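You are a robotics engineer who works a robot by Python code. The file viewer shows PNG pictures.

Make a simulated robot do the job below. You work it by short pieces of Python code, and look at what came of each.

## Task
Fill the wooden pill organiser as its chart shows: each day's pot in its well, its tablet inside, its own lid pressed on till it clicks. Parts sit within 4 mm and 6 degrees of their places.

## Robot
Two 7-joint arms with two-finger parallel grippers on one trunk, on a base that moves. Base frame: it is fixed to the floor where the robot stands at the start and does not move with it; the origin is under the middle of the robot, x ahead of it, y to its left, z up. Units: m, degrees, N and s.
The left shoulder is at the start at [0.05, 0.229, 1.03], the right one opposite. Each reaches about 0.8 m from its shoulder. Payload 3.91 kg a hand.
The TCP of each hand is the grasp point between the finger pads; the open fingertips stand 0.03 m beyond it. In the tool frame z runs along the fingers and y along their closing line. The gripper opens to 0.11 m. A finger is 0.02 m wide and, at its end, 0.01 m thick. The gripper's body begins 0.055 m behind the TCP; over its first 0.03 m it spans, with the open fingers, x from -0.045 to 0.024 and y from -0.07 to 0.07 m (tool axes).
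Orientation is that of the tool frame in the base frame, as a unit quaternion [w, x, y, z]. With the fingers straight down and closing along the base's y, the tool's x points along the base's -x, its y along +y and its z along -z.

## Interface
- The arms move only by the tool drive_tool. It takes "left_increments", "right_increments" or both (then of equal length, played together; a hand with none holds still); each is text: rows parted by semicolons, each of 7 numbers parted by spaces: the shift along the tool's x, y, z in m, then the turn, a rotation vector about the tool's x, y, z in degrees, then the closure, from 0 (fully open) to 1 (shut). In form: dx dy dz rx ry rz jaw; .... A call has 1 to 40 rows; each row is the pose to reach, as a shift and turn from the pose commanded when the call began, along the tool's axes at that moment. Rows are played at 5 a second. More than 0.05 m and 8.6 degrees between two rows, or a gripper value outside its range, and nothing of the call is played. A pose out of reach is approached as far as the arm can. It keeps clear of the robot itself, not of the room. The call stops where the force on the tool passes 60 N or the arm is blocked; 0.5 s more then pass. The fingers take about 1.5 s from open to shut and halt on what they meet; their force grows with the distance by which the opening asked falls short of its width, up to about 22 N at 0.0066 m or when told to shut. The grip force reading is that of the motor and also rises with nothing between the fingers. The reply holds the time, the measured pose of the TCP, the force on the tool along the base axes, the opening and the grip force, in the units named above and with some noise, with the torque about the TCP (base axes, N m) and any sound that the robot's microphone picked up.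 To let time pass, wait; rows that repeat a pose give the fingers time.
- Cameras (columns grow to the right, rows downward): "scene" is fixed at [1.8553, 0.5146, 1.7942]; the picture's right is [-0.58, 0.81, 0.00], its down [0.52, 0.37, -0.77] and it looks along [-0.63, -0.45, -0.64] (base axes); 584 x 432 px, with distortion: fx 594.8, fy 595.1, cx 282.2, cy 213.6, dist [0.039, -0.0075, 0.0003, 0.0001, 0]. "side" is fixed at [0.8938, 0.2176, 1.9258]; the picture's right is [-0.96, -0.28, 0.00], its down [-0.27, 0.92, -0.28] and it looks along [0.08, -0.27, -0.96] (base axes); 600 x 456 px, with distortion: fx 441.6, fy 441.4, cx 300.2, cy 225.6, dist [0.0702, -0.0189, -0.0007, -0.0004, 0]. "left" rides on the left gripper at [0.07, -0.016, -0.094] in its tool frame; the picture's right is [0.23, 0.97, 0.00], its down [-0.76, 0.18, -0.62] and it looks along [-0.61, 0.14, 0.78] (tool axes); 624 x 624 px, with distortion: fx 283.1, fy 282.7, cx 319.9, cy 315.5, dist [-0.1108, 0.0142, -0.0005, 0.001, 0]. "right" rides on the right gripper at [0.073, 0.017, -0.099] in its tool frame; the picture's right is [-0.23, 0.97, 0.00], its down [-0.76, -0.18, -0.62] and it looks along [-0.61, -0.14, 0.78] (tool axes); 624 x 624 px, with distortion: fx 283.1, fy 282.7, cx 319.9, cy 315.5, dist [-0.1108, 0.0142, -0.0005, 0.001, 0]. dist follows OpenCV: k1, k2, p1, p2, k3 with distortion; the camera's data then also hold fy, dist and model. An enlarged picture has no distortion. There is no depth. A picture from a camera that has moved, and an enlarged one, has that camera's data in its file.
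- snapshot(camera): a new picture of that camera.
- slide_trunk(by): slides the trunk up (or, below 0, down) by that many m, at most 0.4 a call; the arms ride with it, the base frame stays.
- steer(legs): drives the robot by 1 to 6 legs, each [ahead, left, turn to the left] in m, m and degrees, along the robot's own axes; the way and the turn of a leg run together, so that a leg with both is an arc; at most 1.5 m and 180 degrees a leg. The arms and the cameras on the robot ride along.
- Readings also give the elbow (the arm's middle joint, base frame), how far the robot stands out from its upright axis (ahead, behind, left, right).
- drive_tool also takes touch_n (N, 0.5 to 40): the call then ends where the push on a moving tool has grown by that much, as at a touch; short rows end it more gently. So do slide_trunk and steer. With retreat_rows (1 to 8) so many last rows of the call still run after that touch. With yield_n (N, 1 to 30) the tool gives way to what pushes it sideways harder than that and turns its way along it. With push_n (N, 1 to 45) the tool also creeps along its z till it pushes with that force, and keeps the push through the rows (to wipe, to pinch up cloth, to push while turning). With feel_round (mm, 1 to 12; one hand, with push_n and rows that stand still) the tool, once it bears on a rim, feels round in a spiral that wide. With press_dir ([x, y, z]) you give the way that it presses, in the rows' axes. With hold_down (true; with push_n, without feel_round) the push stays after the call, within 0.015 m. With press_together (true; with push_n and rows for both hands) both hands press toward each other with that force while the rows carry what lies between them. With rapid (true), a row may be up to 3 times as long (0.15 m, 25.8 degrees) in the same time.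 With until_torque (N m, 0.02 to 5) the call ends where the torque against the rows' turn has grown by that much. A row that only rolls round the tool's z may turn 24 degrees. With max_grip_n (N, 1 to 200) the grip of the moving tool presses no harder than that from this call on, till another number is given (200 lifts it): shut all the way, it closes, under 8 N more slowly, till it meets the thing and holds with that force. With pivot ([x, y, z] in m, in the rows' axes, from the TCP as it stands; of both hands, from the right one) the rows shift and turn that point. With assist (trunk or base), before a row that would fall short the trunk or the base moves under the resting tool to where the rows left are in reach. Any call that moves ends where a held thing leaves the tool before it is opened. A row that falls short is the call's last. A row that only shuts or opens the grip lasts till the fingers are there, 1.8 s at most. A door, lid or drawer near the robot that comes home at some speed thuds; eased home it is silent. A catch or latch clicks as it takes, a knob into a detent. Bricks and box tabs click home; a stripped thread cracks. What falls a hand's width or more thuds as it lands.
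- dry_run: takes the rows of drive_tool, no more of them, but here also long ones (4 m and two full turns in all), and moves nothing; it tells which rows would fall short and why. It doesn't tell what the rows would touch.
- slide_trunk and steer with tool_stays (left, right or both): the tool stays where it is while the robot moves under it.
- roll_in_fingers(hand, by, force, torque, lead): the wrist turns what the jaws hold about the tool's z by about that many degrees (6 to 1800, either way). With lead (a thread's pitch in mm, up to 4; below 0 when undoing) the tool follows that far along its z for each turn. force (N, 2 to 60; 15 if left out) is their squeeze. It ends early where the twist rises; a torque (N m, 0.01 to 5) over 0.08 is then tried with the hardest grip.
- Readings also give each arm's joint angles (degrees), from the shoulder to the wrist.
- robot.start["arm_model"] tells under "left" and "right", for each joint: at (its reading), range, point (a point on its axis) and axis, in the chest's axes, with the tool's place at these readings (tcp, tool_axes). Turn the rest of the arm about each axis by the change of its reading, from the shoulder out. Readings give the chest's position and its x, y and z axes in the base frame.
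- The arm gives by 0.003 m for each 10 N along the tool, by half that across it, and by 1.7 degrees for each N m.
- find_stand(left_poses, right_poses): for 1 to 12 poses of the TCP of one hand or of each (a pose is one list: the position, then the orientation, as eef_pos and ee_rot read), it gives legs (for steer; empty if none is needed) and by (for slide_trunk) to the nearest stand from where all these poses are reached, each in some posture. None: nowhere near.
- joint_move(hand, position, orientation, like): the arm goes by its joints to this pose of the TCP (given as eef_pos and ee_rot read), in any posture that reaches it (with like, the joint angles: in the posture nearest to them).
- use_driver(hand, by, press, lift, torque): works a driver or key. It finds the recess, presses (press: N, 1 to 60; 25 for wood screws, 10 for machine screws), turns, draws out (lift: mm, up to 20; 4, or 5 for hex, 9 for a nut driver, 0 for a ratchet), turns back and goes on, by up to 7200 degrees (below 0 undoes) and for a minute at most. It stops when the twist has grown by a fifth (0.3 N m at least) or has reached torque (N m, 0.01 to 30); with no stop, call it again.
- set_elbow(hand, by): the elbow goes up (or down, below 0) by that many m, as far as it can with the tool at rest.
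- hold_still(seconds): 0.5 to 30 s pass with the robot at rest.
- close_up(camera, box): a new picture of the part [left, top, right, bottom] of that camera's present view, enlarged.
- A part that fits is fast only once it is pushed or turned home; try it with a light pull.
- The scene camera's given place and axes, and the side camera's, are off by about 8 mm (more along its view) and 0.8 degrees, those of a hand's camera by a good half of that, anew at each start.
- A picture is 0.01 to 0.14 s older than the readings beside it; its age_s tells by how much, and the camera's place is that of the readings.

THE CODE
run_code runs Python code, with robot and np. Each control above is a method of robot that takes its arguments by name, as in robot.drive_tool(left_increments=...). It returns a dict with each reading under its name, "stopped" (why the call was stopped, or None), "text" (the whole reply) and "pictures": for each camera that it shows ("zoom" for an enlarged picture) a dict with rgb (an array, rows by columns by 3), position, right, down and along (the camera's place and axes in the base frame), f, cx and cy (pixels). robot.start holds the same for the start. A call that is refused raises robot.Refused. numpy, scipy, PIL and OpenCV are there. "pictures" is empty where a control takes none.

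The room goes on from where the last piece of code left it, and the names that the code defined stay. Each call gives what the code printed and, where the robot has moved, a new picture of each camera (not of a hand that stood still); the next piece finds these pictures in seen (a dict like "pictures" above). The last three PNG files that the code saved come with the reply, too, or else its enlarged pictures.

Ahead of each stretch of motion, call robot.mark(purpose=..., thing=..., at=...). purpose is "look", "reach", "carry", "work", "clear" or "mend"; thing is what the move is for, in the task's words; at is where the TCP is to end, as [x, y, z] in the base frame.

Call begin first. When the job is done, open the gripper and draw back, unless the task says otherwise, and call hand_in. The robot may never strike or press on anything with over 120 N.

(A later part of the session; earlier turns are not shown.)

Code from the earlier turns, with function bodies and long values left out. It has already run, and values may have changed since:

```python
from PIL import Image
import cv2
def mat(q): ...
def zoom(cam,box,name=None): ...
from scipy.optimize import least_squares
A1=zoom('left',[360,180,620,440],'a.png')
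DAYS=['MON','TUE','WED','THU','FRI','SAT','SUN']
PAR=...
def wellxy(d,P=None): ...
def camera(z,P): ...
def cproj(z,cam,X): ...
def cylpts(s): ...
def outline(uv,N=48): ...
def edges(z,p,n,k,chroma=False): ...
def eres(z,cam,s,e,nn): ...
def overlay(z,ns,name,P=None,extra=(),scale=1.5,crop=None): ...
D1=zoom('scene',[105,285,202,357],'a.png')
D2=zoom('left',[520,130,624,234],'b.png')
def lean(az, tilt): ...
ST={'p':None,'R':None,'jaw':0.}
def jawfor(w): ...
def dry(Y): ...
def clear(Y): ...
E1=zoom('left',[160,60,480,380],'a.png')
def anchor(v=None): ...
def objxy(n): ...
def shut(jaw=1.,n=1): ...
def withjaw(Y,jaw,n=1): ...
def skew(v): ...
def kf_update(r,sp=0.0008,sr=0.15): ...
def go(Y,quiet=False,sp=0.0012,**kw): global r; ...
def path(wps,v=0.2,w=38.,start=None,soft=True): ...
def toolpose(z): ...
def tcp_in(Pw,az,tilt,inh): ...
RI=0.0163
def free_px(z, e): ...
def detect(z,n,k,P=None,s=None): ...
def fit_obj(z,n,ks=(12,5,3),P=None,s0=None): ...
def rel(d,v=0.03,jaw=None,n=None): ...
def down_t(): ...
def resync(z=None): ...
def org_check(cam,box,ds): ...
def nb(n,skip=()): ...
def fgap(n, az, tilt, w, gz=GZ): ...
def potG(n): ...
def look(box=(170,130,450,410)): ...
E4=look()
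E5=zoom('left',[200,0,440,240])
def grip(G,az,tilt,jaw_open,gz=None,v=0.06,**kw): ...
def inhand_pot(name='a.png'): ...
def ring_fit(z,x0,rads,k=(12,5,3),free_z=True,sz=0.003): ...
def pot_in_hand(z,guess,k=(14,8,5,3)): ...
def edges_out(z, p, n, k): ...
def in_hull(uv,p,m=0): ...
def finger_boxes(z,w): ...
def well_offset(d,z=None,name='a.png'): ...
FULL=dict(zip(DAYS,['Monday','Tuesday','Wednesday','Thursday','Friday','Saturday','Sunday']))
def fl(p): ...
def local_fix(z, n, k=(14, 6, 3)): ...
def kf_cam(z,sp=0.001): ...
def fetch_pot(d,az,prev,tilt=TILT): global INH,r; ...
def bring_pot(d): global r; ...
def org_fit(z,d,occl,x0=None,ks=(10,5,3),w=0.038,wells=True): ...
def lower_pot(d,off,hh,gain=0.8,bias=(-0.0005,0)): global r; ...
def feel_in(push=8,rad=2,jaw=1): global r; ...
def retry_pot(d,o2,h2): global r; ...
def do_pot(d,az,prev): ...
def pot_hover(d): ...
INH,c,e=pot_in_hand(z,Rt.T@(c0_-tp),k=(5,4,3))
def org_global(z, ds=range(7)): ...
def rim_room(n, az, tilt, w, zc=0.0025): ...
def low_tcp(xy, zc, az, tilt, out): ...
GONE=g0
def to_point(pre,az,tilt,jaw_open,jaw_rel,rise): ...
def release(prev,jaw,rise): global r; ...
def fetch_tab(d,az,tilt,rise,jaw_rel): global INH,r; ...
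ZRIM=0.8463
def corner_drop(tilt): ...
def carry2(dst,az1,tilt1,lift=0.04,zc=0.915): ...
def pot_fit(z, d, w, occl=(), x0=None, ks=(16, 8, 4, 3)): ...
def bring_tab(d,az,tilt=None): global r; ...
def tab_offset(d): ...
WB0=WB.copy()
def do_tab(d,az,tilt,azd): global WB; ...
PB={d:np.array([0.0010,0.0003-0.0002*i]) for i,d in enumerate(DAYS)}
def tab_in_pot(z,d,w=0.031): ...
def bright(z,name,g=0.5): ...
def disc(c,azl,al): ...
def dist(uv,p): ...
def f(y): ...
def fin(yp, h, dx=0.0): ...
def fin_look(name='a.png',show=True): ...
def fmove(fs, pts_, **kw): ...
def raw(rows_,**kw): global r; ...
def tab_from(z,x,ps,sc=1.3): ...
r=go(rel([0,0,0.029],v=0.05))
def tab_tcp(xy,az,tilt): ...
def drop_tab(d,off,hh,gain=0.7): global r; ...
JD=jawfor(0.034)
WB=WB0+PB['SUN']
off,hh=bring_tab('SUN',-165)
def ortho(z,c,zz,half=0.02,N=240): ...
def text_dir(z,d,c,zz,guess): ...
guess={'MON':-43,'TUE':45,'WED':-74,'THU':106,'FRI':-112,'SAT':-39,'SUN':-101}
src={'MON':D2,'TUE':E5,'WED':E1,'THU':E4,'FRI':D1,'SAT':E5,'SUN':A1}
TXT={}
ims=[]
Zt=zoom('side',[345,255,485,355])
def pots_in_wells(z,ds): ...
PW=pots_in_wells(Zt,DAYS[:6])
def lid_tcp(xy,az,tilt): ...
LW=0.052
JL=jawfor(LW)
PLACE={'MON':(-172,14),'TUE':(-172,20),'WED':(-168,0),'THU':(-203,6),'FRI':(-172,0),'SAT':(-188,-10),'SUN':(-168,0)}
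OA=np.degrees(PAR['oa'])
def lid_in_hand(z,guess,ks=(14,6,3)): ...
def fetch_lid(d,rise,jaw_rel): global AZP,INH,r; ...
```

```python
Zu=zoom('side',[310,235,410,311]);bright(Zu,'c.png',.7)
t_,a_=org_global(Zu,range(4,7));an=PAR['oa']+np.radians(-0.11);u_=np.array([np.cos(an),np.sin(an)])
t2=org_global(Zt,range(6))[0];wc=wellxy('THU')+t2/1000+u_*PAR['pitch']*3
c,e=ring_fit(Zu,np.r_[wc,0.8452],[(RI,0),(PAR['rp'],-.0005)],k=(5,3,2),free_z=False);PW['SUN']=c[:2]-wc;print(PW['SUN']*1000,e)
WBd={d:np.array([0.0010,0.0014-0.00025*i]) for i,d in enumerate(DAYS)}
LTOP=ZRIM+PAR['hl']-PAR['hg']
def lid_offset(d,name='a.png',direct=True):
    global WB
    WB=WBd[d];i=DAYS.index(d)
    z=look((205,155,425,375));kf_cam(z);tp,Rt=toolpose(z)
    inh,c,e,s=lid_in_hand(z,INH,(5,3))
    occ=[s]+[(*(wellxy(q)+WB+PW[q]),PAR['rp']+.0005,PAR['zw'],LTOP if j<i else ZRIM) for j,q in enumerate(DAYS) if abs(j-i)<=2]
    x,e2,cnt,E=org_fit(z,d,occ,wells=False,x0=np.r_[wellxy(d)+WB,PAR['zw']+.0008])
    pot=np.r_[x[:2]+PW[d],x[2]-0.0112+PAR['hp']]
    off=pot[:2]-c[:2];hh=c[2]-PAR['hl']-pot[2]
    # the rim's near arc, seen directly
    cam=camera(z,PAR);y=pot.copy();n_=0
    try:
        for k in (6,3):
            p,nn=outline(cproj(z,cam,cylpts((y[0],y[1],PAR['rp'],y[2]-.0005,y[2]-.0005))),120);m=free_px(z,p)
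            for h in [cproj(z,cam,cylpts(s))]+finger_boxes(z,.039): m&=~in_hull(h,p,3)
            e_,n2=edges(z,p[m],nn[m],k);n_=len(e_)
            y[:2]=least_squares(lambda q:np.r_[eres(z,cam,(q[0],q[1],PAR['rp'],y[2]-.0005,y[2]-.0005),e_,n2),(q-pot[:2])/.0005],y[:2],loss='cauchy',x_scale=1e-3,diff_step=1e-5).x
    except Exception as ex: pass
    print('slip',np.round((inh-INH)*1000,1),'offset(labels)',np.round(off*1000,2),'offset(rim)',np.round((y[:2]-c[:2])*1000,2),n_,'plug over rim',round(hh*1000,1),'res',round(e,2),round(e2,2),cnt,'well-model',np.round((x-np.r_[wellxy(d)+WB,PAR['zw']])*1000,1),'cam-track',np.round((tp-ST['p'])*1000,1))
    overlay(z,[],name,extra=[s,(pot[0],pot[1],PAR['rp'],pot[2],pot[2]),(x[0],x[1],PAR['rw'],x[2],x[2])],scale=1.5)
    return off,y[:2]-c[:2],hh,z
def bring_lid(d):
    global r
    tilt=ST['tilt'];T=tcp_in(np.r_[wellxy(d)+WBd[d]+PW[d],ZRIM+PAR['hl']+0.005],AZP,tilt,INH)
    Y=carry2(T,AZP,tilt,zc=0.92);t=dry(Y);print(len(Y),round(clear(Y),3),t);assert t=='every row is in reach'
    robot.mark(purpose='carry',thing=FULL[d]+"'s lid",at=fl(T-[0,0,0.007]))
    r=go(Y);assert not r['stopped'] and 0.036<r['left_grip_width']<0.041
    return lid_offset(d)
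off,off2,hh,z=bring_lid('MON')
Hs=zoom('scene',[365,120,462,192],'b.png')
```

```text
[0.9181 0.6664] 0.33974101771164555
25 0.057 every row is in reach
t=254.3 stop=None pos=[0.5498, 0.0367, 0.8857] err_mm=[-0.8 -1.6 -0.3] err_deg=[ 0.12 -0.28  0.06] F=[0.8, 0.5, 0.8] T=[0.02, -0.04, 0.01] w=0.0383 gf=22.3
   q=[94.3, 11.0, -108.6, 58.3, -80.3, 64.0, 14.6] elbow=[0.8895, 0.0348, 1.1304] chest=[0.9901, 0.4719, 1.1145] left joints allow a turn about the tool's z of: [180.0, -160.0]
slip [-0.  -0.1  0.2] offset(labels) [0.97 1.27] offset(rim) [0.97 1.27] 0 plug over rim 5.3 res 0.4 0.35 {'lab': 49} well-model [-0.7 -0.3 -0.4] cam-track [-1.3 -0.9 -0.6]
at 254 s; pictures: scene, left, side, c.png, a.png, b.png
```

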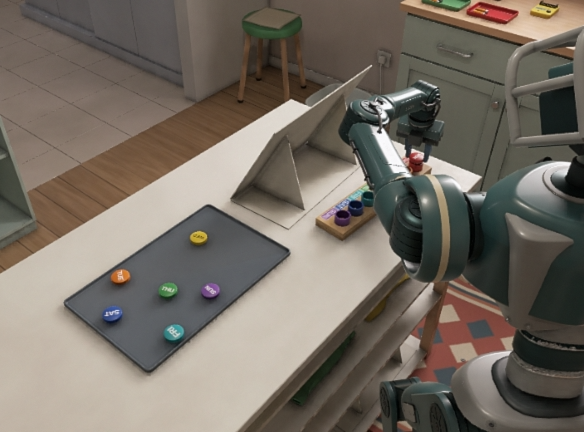

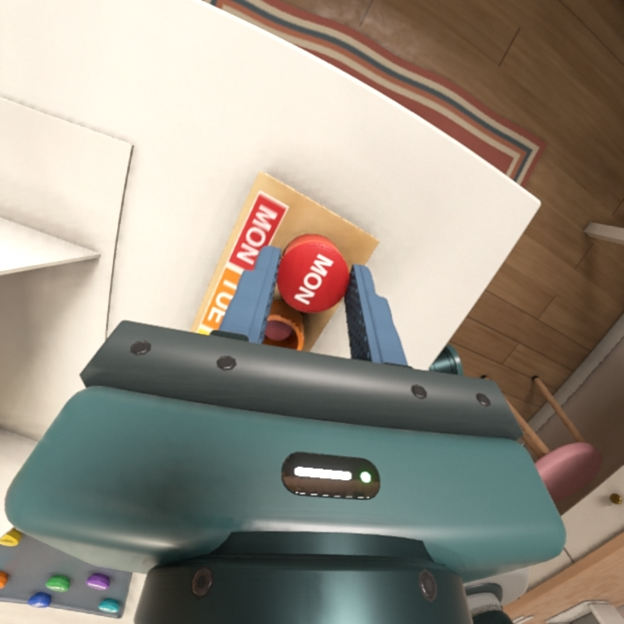

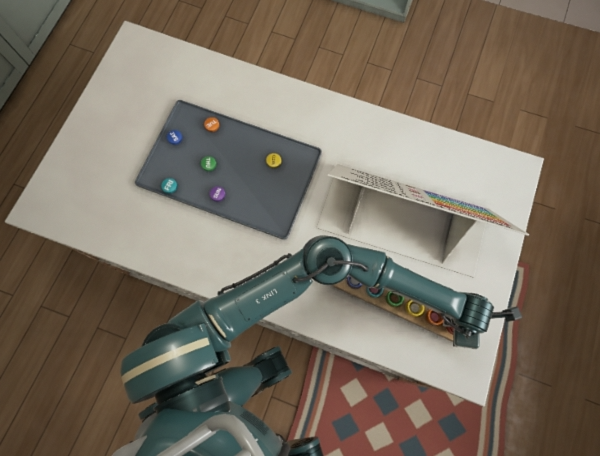

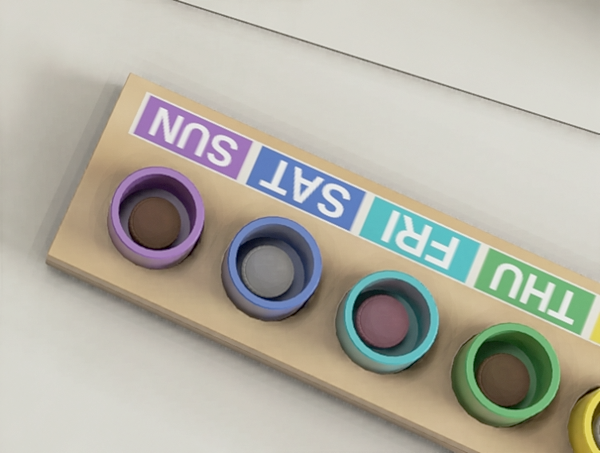

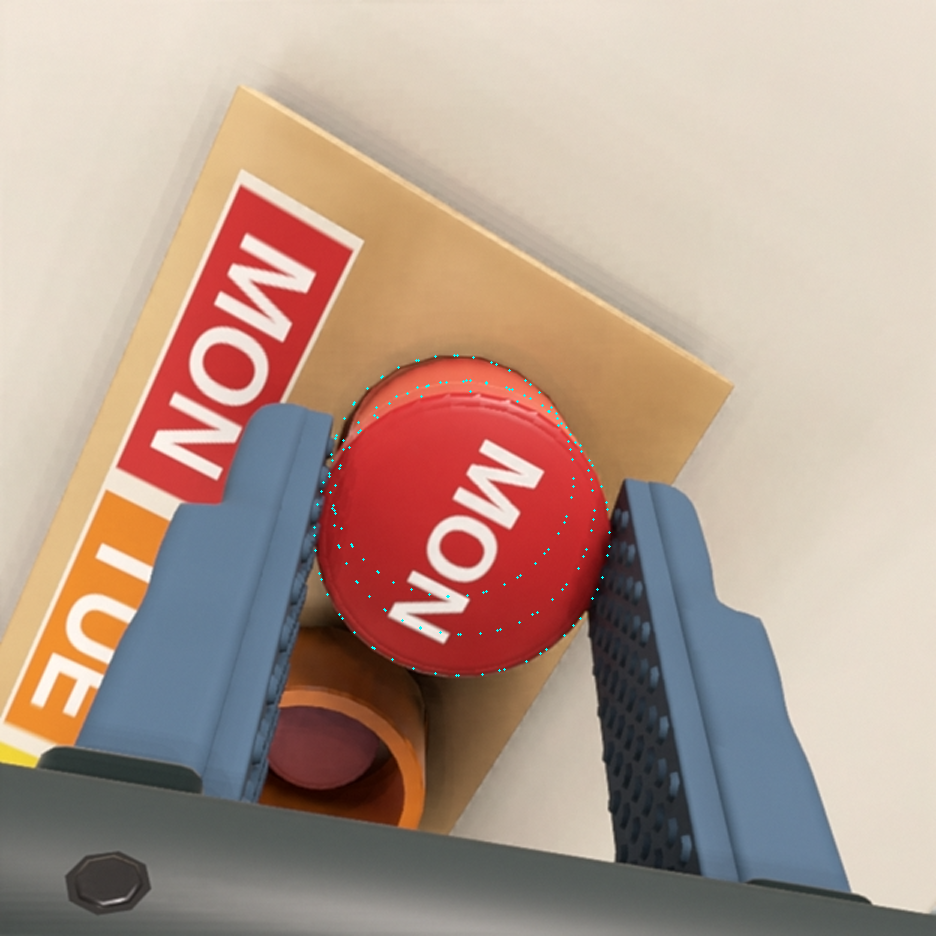

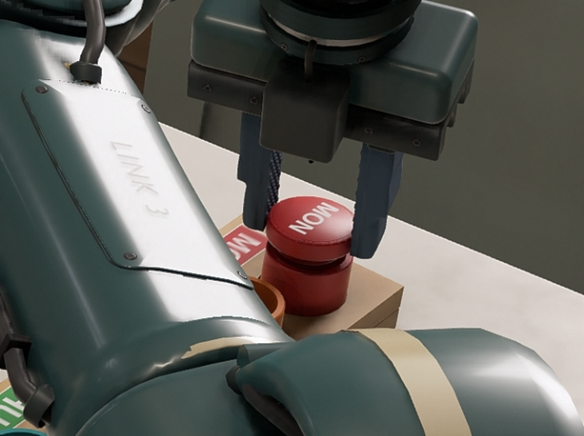

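```python
def lower_lid(d,off,hh,gain=0.55):
    global r
    p0=ST['p'].copy();o=np.r_[off*gain,0];D=hh+PAR['hg']
    ds=[0.001,hh*0.45,hh-0.001,hh+0.001,hh+0.003,D,D+0.0015,D+0.003,D+0.004]
    Y=np.array([np.r_[p0+o*min(1,(i+1)/2)-[0,0,x],ST['az'],ST['tilt'],1] for i,x in enumerate(ds)])
    r=go(Y,touch_n=4.)
    return lid_offset(d)
off,off2,hh,z=lower_lid('MON',off+[0,.0002],hh)
Hs=zoom('scene',[365,120,462,192],'b.png')
```

```text
t=256.1 stop=stopped in row 6 (left hand): the force on the tool changed by as much as was asked; the commanded pose now lies on the row's line, as far along as the tool got pos=[0.5516, 0.0379, 0.8796] err_mm=[ 0.8 -0.6  8. ] err_deg=[ 0.12 -0.28  0.06] F=[0.7, 0.5, 1.3] T=[0.01, -0.03, -0.01] w=0.0383 gf=22.0
   q=[93.8, 10.9, -108.8, 58.4, -80.7, 63.5, 14.9] elbow=[0.8899, 0.0369, 1.1282] chest=[0.9901, 0.472, 1.1144] left joints allow a turn about the tool's z of: [180.0, -160.0] heard: snap stopped in row 6 (left hand): the force on the tool changed by as much as was asked; the commanded pose now lies on the row's line, as far along as the tool got
slip [ 0.  -0.1  0.1] offset(labels) [0.55 0.27] offset(rim) [0.55 0.27] 0 plug over rim -1.2 res 0.46 0.33 {'lab': 49} well-model [0.2 0.2 0.1] cam-track [-0.9  0.3 -0.4]
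at 256 s; pictures: scene, left, side, a.png, b.png
```

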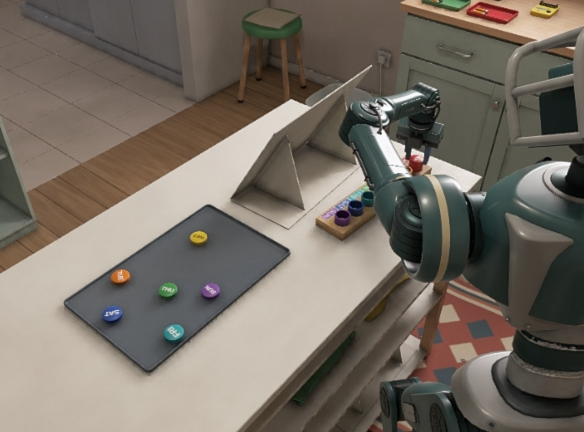

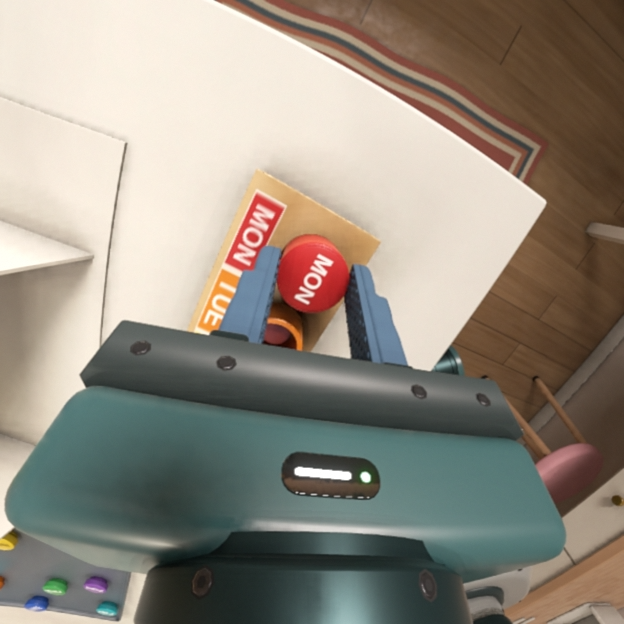

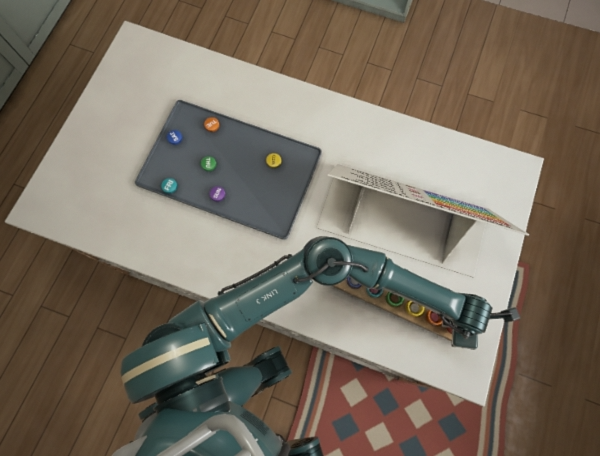

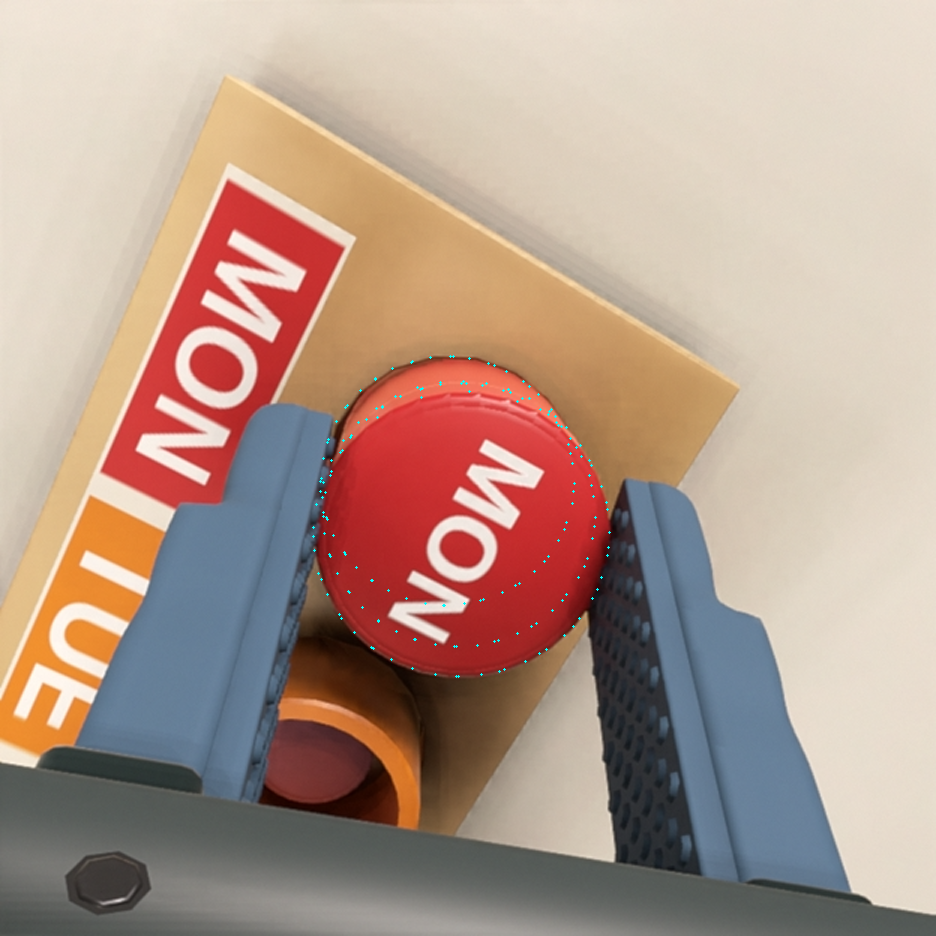

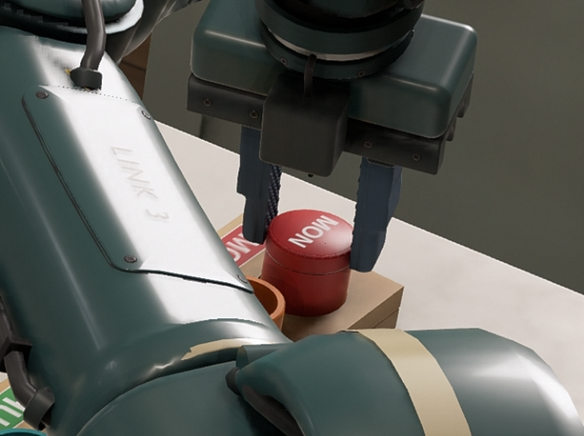

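```python
Hs=zoom('scene',[385,140,445,185]);tp,Rt=toolpose(z);c=tp+Rt@INH;print(c,Hs['f'])
pc=wellxy('MON')+PW['MON']+[0,0.0005]
im=cv2.resize(Hs['rgb'],None,fx=2,fy=2,interpolation=cv2.INTER_CUBIC);im=(255*(im/255.)**.6).astype(np.uint8)
for zz,col in ((PAR['zw'],(0,255,255)),(0.8452,(0,255,0)),(0.8452+.0084,(255,255,0))):
    for a in cproj(Hs,camera(Hs,PAR),cylpts((pc[0],pc[1],PAR['rp'],zz,zz)))[::4]: cv2.circle(im,(int((a[0]+.5)*2),int((a[1]+.5)*2)),1,col,-1)
Image.fromarray(im).save('a.png')
```

```text
[0.5454 0.0378 0.8572] 5774.9
at 256 s; pictures: a.png
```

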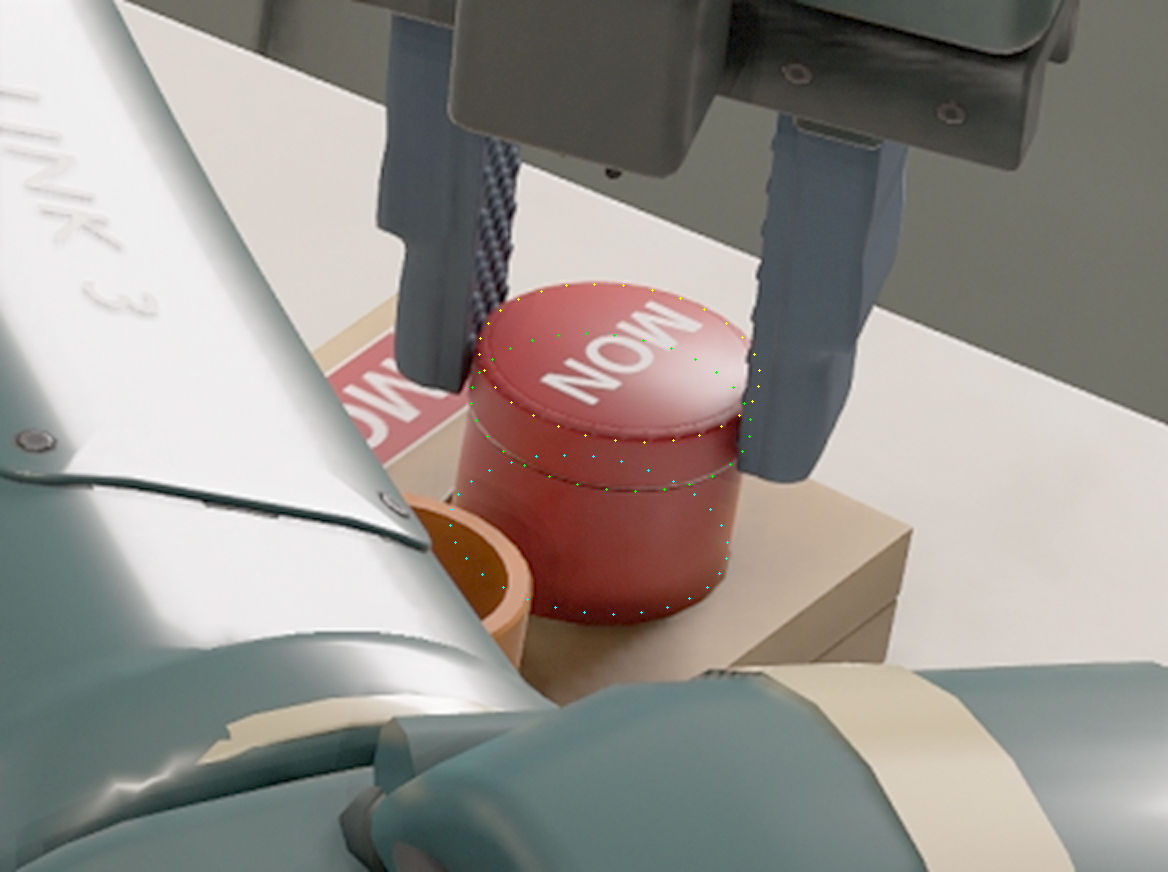

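```python
robot.mark(purpose='work',thing="Monday's lid",at=fl(ST['p']-[0,0,0.002]))
def seam(name):
    Hs=zoom('scene',[385,140,445,185]);im=cv2.resize(Hs['rgb'],None,fx=1.5,fy=1.5,interpolation=cv2.INTER_CUBIC);im=(255*(im/255.)**.6).astype(np.uint8)
    for zz,col in ((PAR['zw'],(0,255,255)),(0.8452,(0,255,0)),(0.8452+.0084,(255,255,0))):
        for a in cproj(Hs,camera(Hs,PAR),cylpts((pc[0],pc[1],PAR['rp'],zz,zz)))[::4]: cv2.circle(im,(int((a[0]+.5)*1.5),int((a[1]+.5)*1.5)),1,col,-1)
    Image.fromarray(im).save(name)
r=raw([[0,0,0,0,0,0,1]]*4,push_n=12,press_dir=down_t())
o_=lid_offset('MON');seam('b.png')
```

```text
t=257.2 stop=None pos=[0.5518, 0.0381, 0.8791] err_mm=[ 0.8  0.  -0.2] err_deg=[-0.23  0.41  0.04] F=[2.8, -0.7, 12.2] T=[-0.03, -0.1, -0.02] w=0.0383 gf=22.2
   q=[93.6, 11.1, -108.8, 58.7, -81.1, 62.9, 15.2] elbow=[0.8927, 0.0338, 1.1274] chest=[0.9919, 0.4733, 1.1137] left joints allow a turn about the tool's z of: [180.0, -160.0]
slip [ 0.1 -0.2  0.1] offset(labels) [0.4 0.2] offset(rim) [0.4 0.2] 0 plug over rim -1.5 res 0.47 0.49 {'lab': 46} well-model [-0.5 -0.3 -0.3] cam-track [-0.8 -0.  -0.9]
at 257 s; pictures: scene, side, a.png, b.png
```

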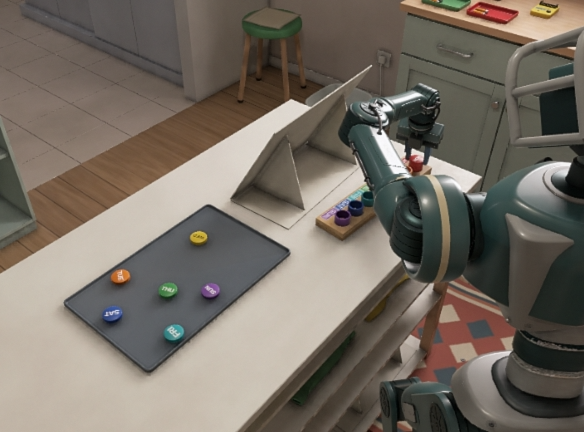

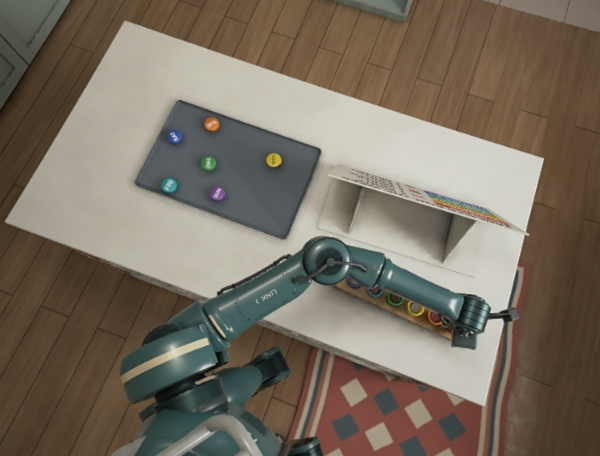

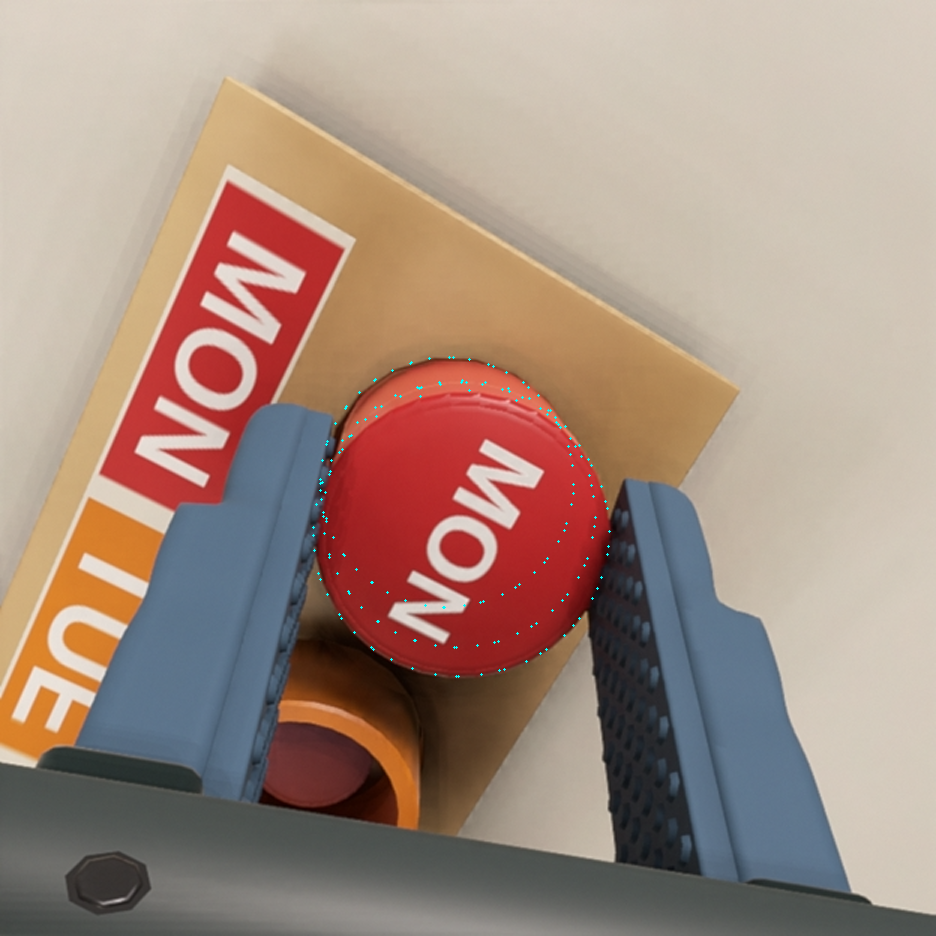

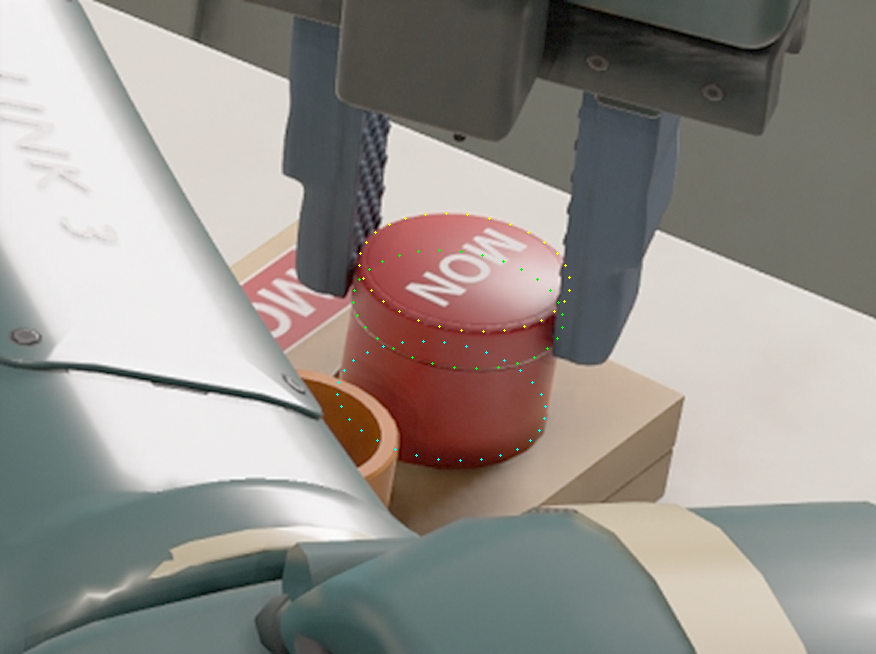

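```python
ST['R']=mat(r['left_ee_rot']);resync(o_[3])
r=go(rel([0,0,0.004],n=3))
o_=lid_offset('MON');seam('b.png')
```

```text
t=258.0 stop=None pos=[0.5518, 0.0381, 0.8792] err_mm=[ 0.9  0.  -3.4] err_deg=[ 0.   -0.06  0.19] F=[1.6, -0.6, 5.5] T=[-0.06, -0.03, 0.02] w=0.0383 gf=22.1
   q=[93.7, 11.0, -108.8, 58.7, -81.0, 63.1, 15.2] elbow=[0.8902, 0.0342, 1.1262] chest=[0.9915, 0.4729, 1.1136] left joints allow a turn about the tool's z of: [180.0, -160.0]
slip [ 0.1 -0.2  0.1] offset(labels) [0.56 0.16] offset(rim) [0.56 0.16] 0 plug over rim -1.5 res 0.49 0.4 {'lab': 47} well-model [ 1.  -0.2  0.5] cam-track [-0.1  0.1 -1.4]
at 258 s; pictures: scene, side, a.png, b.png
```

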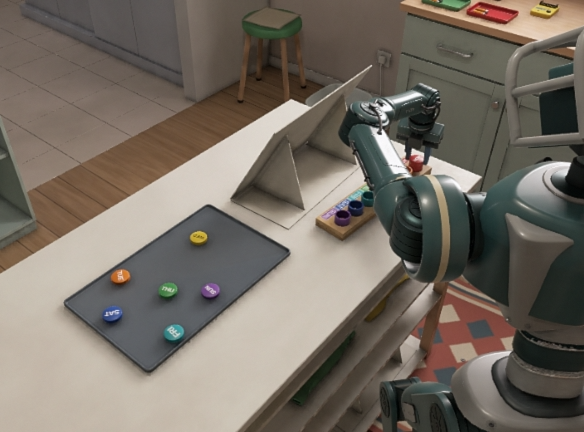

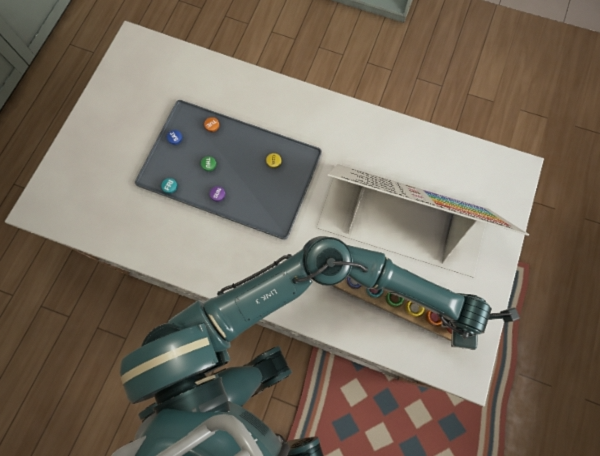

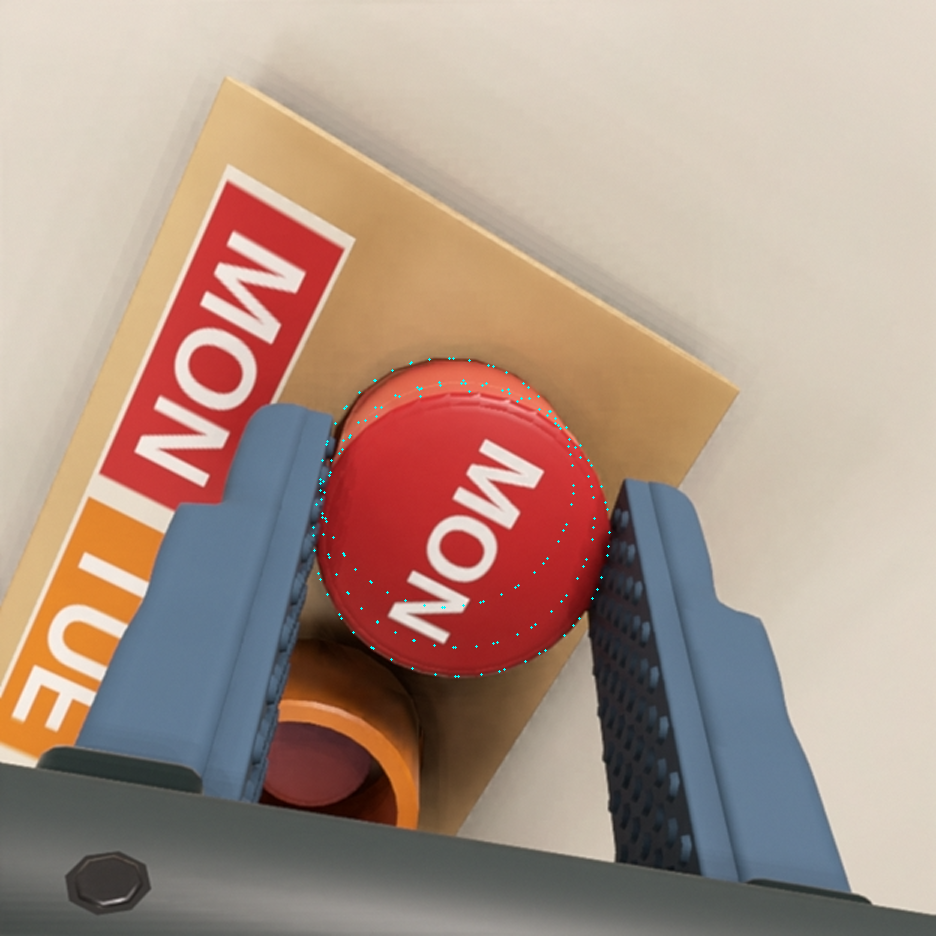

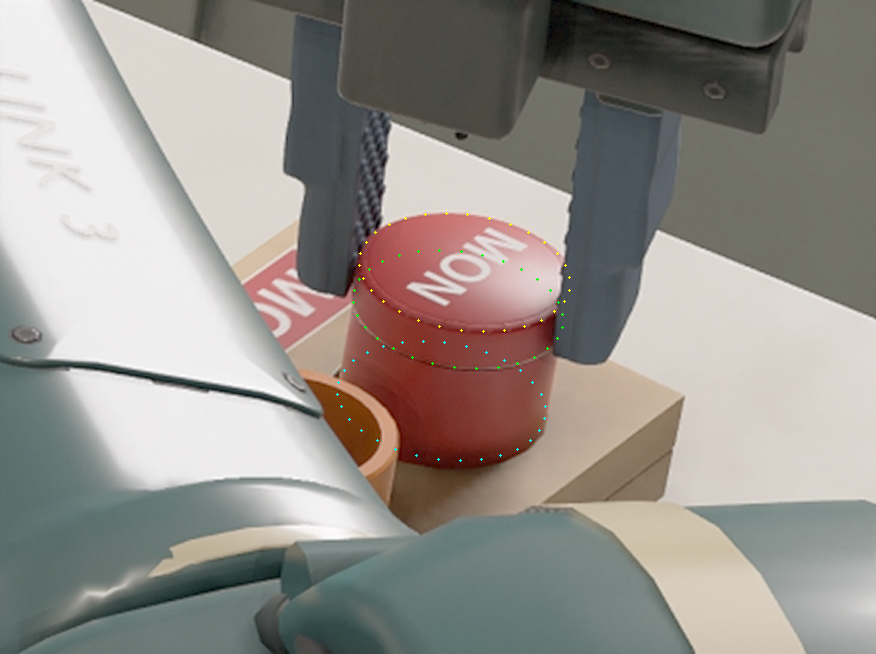

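```python
r=go(rel([0,0,0.007],n=3),sp=0)
o_=lid_offset('MON');seam('b.png')
```

```text
t=259.0 stop=None pos=[0.5512, 0.0383, 0.8821] err_mm=[-0.   0.2 -5.3] err_deg=[-0.01 -0.18  0.07] F=[0.8, -1.0, -0.5] T=[-0.04, -0.02, 0.04] w=0.0383 gf=21.4
   q=[94.1, 11.1, -108.6, 58.9, -80.8, 63.6, 15.2] elbow=[0.8894, 0.0381, 1.131] chest=[0.9902, 0.472, 1.1145] left joints allow a turn about the tool's z of: [180.0, -160.0]
slip [ 0.  -0.1  0.1] offset(labels) [ 0.45 -0.12] offset(rim) [ 0.45 -0.12] 0 plug over rim 1.3 res 0.42 0.37 {'lab': 50} well-model [1.1 0.6 0.9] cam-track [ 0.   0.8 -3.6]
at 259 s; pictures: scene, left, side, a.png, b.png
```

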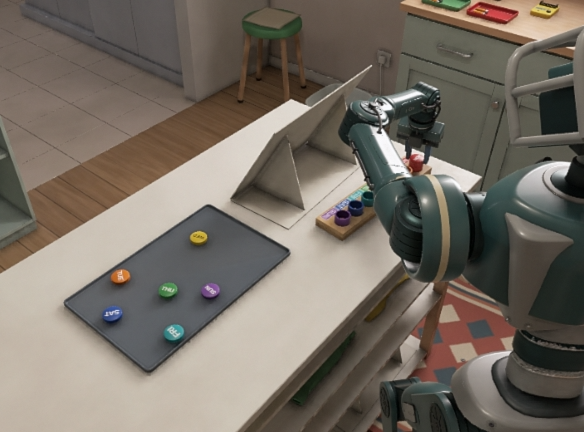

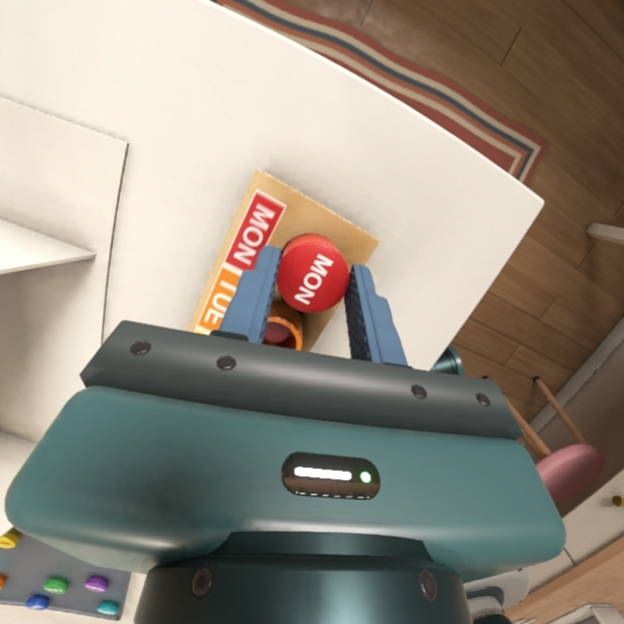

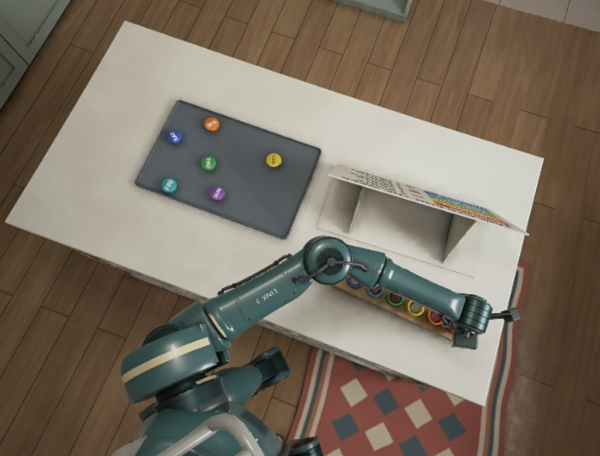

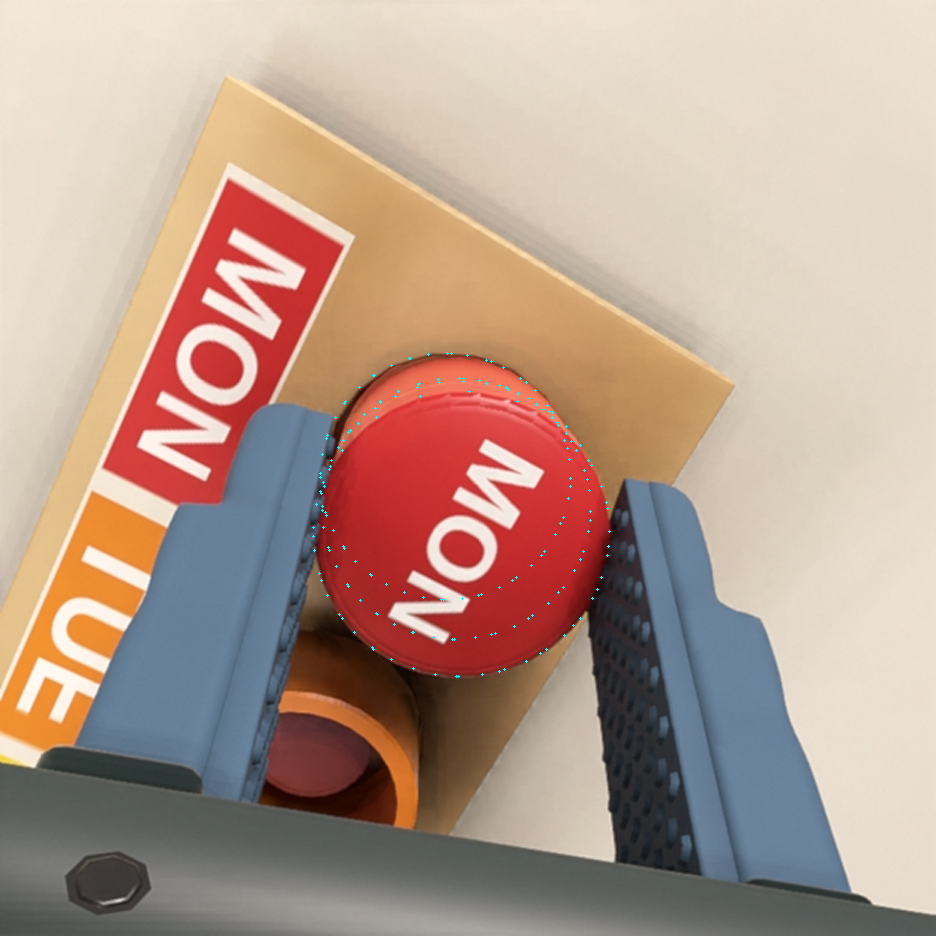

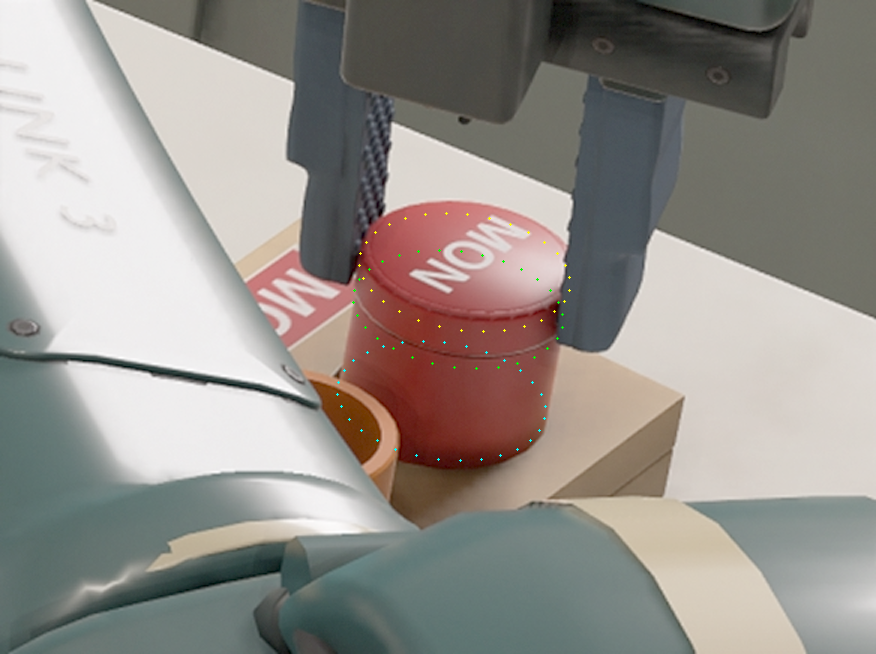

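```python
resync(o_[3])
def set_down(d,dz):
    global r
    p0=ST['p'].copy()
    Y=np.array([np.r_[p0-[0,0,x],ST['az'],ST['tilt'],1] for x in (dz*.5,dz*.9,dz+.0005)])
    r=go(Y,sp=0.0009)
    release(FULL[d]+"'s lid",JL,0.02)
set_down('MON',0.003)
def lid_in_hand(z,guess,ks=(14,6,3)):
    tp,Rt=toolpose(z);c=tp+Rt@guess;cam=camera(z,PAR);x=np.r_[c[:2],0.0200];hulls=finger_boxes(z,0.039)
    S_=lambda y:(y[0],y[1],y[2],c[2]-(PAR['hl']-PAR['hg'])+.0003,c[2]-.0007)
    for i,k in enumerate(ks):
        p,nn=outline(cproj(z,cam,cylpts(S_(x))),100);m=free_px(z,p)
        for h in hulls: m&=~in_hull(h,p,2)
        e,n2=edges(z,p[m],nn[m],k,chroma=True)
        o=least_squares(lambda y:np.r_[eres(z,cam,S_(y),e,n2),(y[2]-.02)/.0001],x,loss='cauchy',f_scale=max(1,k/4),x_scale=1e-3,diff_step=1e-5);x=o.x
    cc=np.r_[x[:2],c[2]]
    return Rt.T@(cc-tp),cc,float(np.median(np.abs(o.fun))),S_(x)
fetch_lid('TUE',0.02,JL)
Zt2=zoom('side',[345,255,485,355]);pw=pots_in_wells(Zt2,DAYS[1:6]);PW.update(pw)
off,off2,hh,z=bring_lid('TUE')
```

```text
t=259.9 stop=None pos=[0.5517, 0.038, 0.88] err_mm=[ 0.5 -0.8  1.4] err_deg=[ 0.1  -0.06  0.06] F=[0.2, 0.0, -0.2] T=[-0.02, -0.01, 0.0] w=0.0383 gf=22.2
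   q=[93.8, 11.1, -108.7, 58.8, -80.9, 63.3, 15.2] elbow=[0.89, 0.0376, 1.1269] chest=[0.9902, 0.472, 1.1146] left joints allow a turn about the tool's z of: [180.0, -160.0]
27 0.055 every row is in reach (0.0625, 'SAT')
t=266.2 stop=None pos=[1.2983, -0.3129, 0.8705] err_mm=[-1.7 -1.4 -0.6] err_deg=[ 0.23 -0.04 -0.35] F=[1.6, 0.3, 0.6] T=[0.02, 0.01, -0.01] w=0.0522 gf=0.1
   q=[123.2, 100.3, -126.2, 51.6, -86.1, 65.1, -18.6] elbow=[1.3198, 0.0478, 1.0844] chest=[0.9902, 0.4721, 1.1142] left joints allow a turn about the tool's z of: [150.0, -190.0]
TUE seen-model [-0.5  0.5] res 0.54 48 cam-track [-1.1  0.9  0.1]
t=268.2 stop=None pos=[1.2984, -0.3112, 0.8429] err_mm=[-1.2 -0.  -0.2] err_deg=[ 0.15 -0.02  0.14] F=[-0.8, -0.1, -0.7] T=[-0.01, -0.03, -0.01] w=0.0384 gf=21.8
   q=[116.7, 98.7, -130.5, 50.7, -77.4, 57.8, -19.5] elbow=[1.3124, 0.0459, 1.0869] chest=[0.9902, 0.472, 1.1145] left joints allow a turn about the tool's z of: [150.0, -190.0]
in hand [-0.0029  0.0005  0.0257] 1.04 text 53.25 place az -171.25
TUE [0.07 0.42] 0.25; WED [-0.69  1.31] 0.26; THU [-0.78 -0.49] 0.34; FRI [0.4  0.25] 0.27; SAT [ 0.42 -0.38] 0.32; org [0.05 0.  ] -0.11
30 0.057 every row is in reach
t=274.5 stop=None pos=[0.6052, 0.0299, 0.889] err_mm=[ 0.7 -0.1 -0.4] err_deg=[-0.07  0.09  0.11] F=[0.3, 0.0, -0.3] T=[-0.04, 0.03, 0.02] w=0.0384 gf=21.9
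   q=[96.0, 26.2, -108.1, 81.9, -91.3, 57.4, 26.3] elbow=[0.9573, -0.0081, 1.1381] chest=[0.9905, 0.4727, 1.1154] left joints allow a turn about the tool's z of: [190.0, -140.0]
slip [ 0.3 -0.3  0.1] offset(labels) [0.27 0.05] offset(rim) [0.27 0.05] 0 plug over rim 4.9 res 0.41 0.52 {'lab': 74} well-model [1.5 0.3 0.5] cam-track [ 1.2  0.4 -0.5]
at 275 s; pictures: scene, left, side, c.png, b.png, a.png
```

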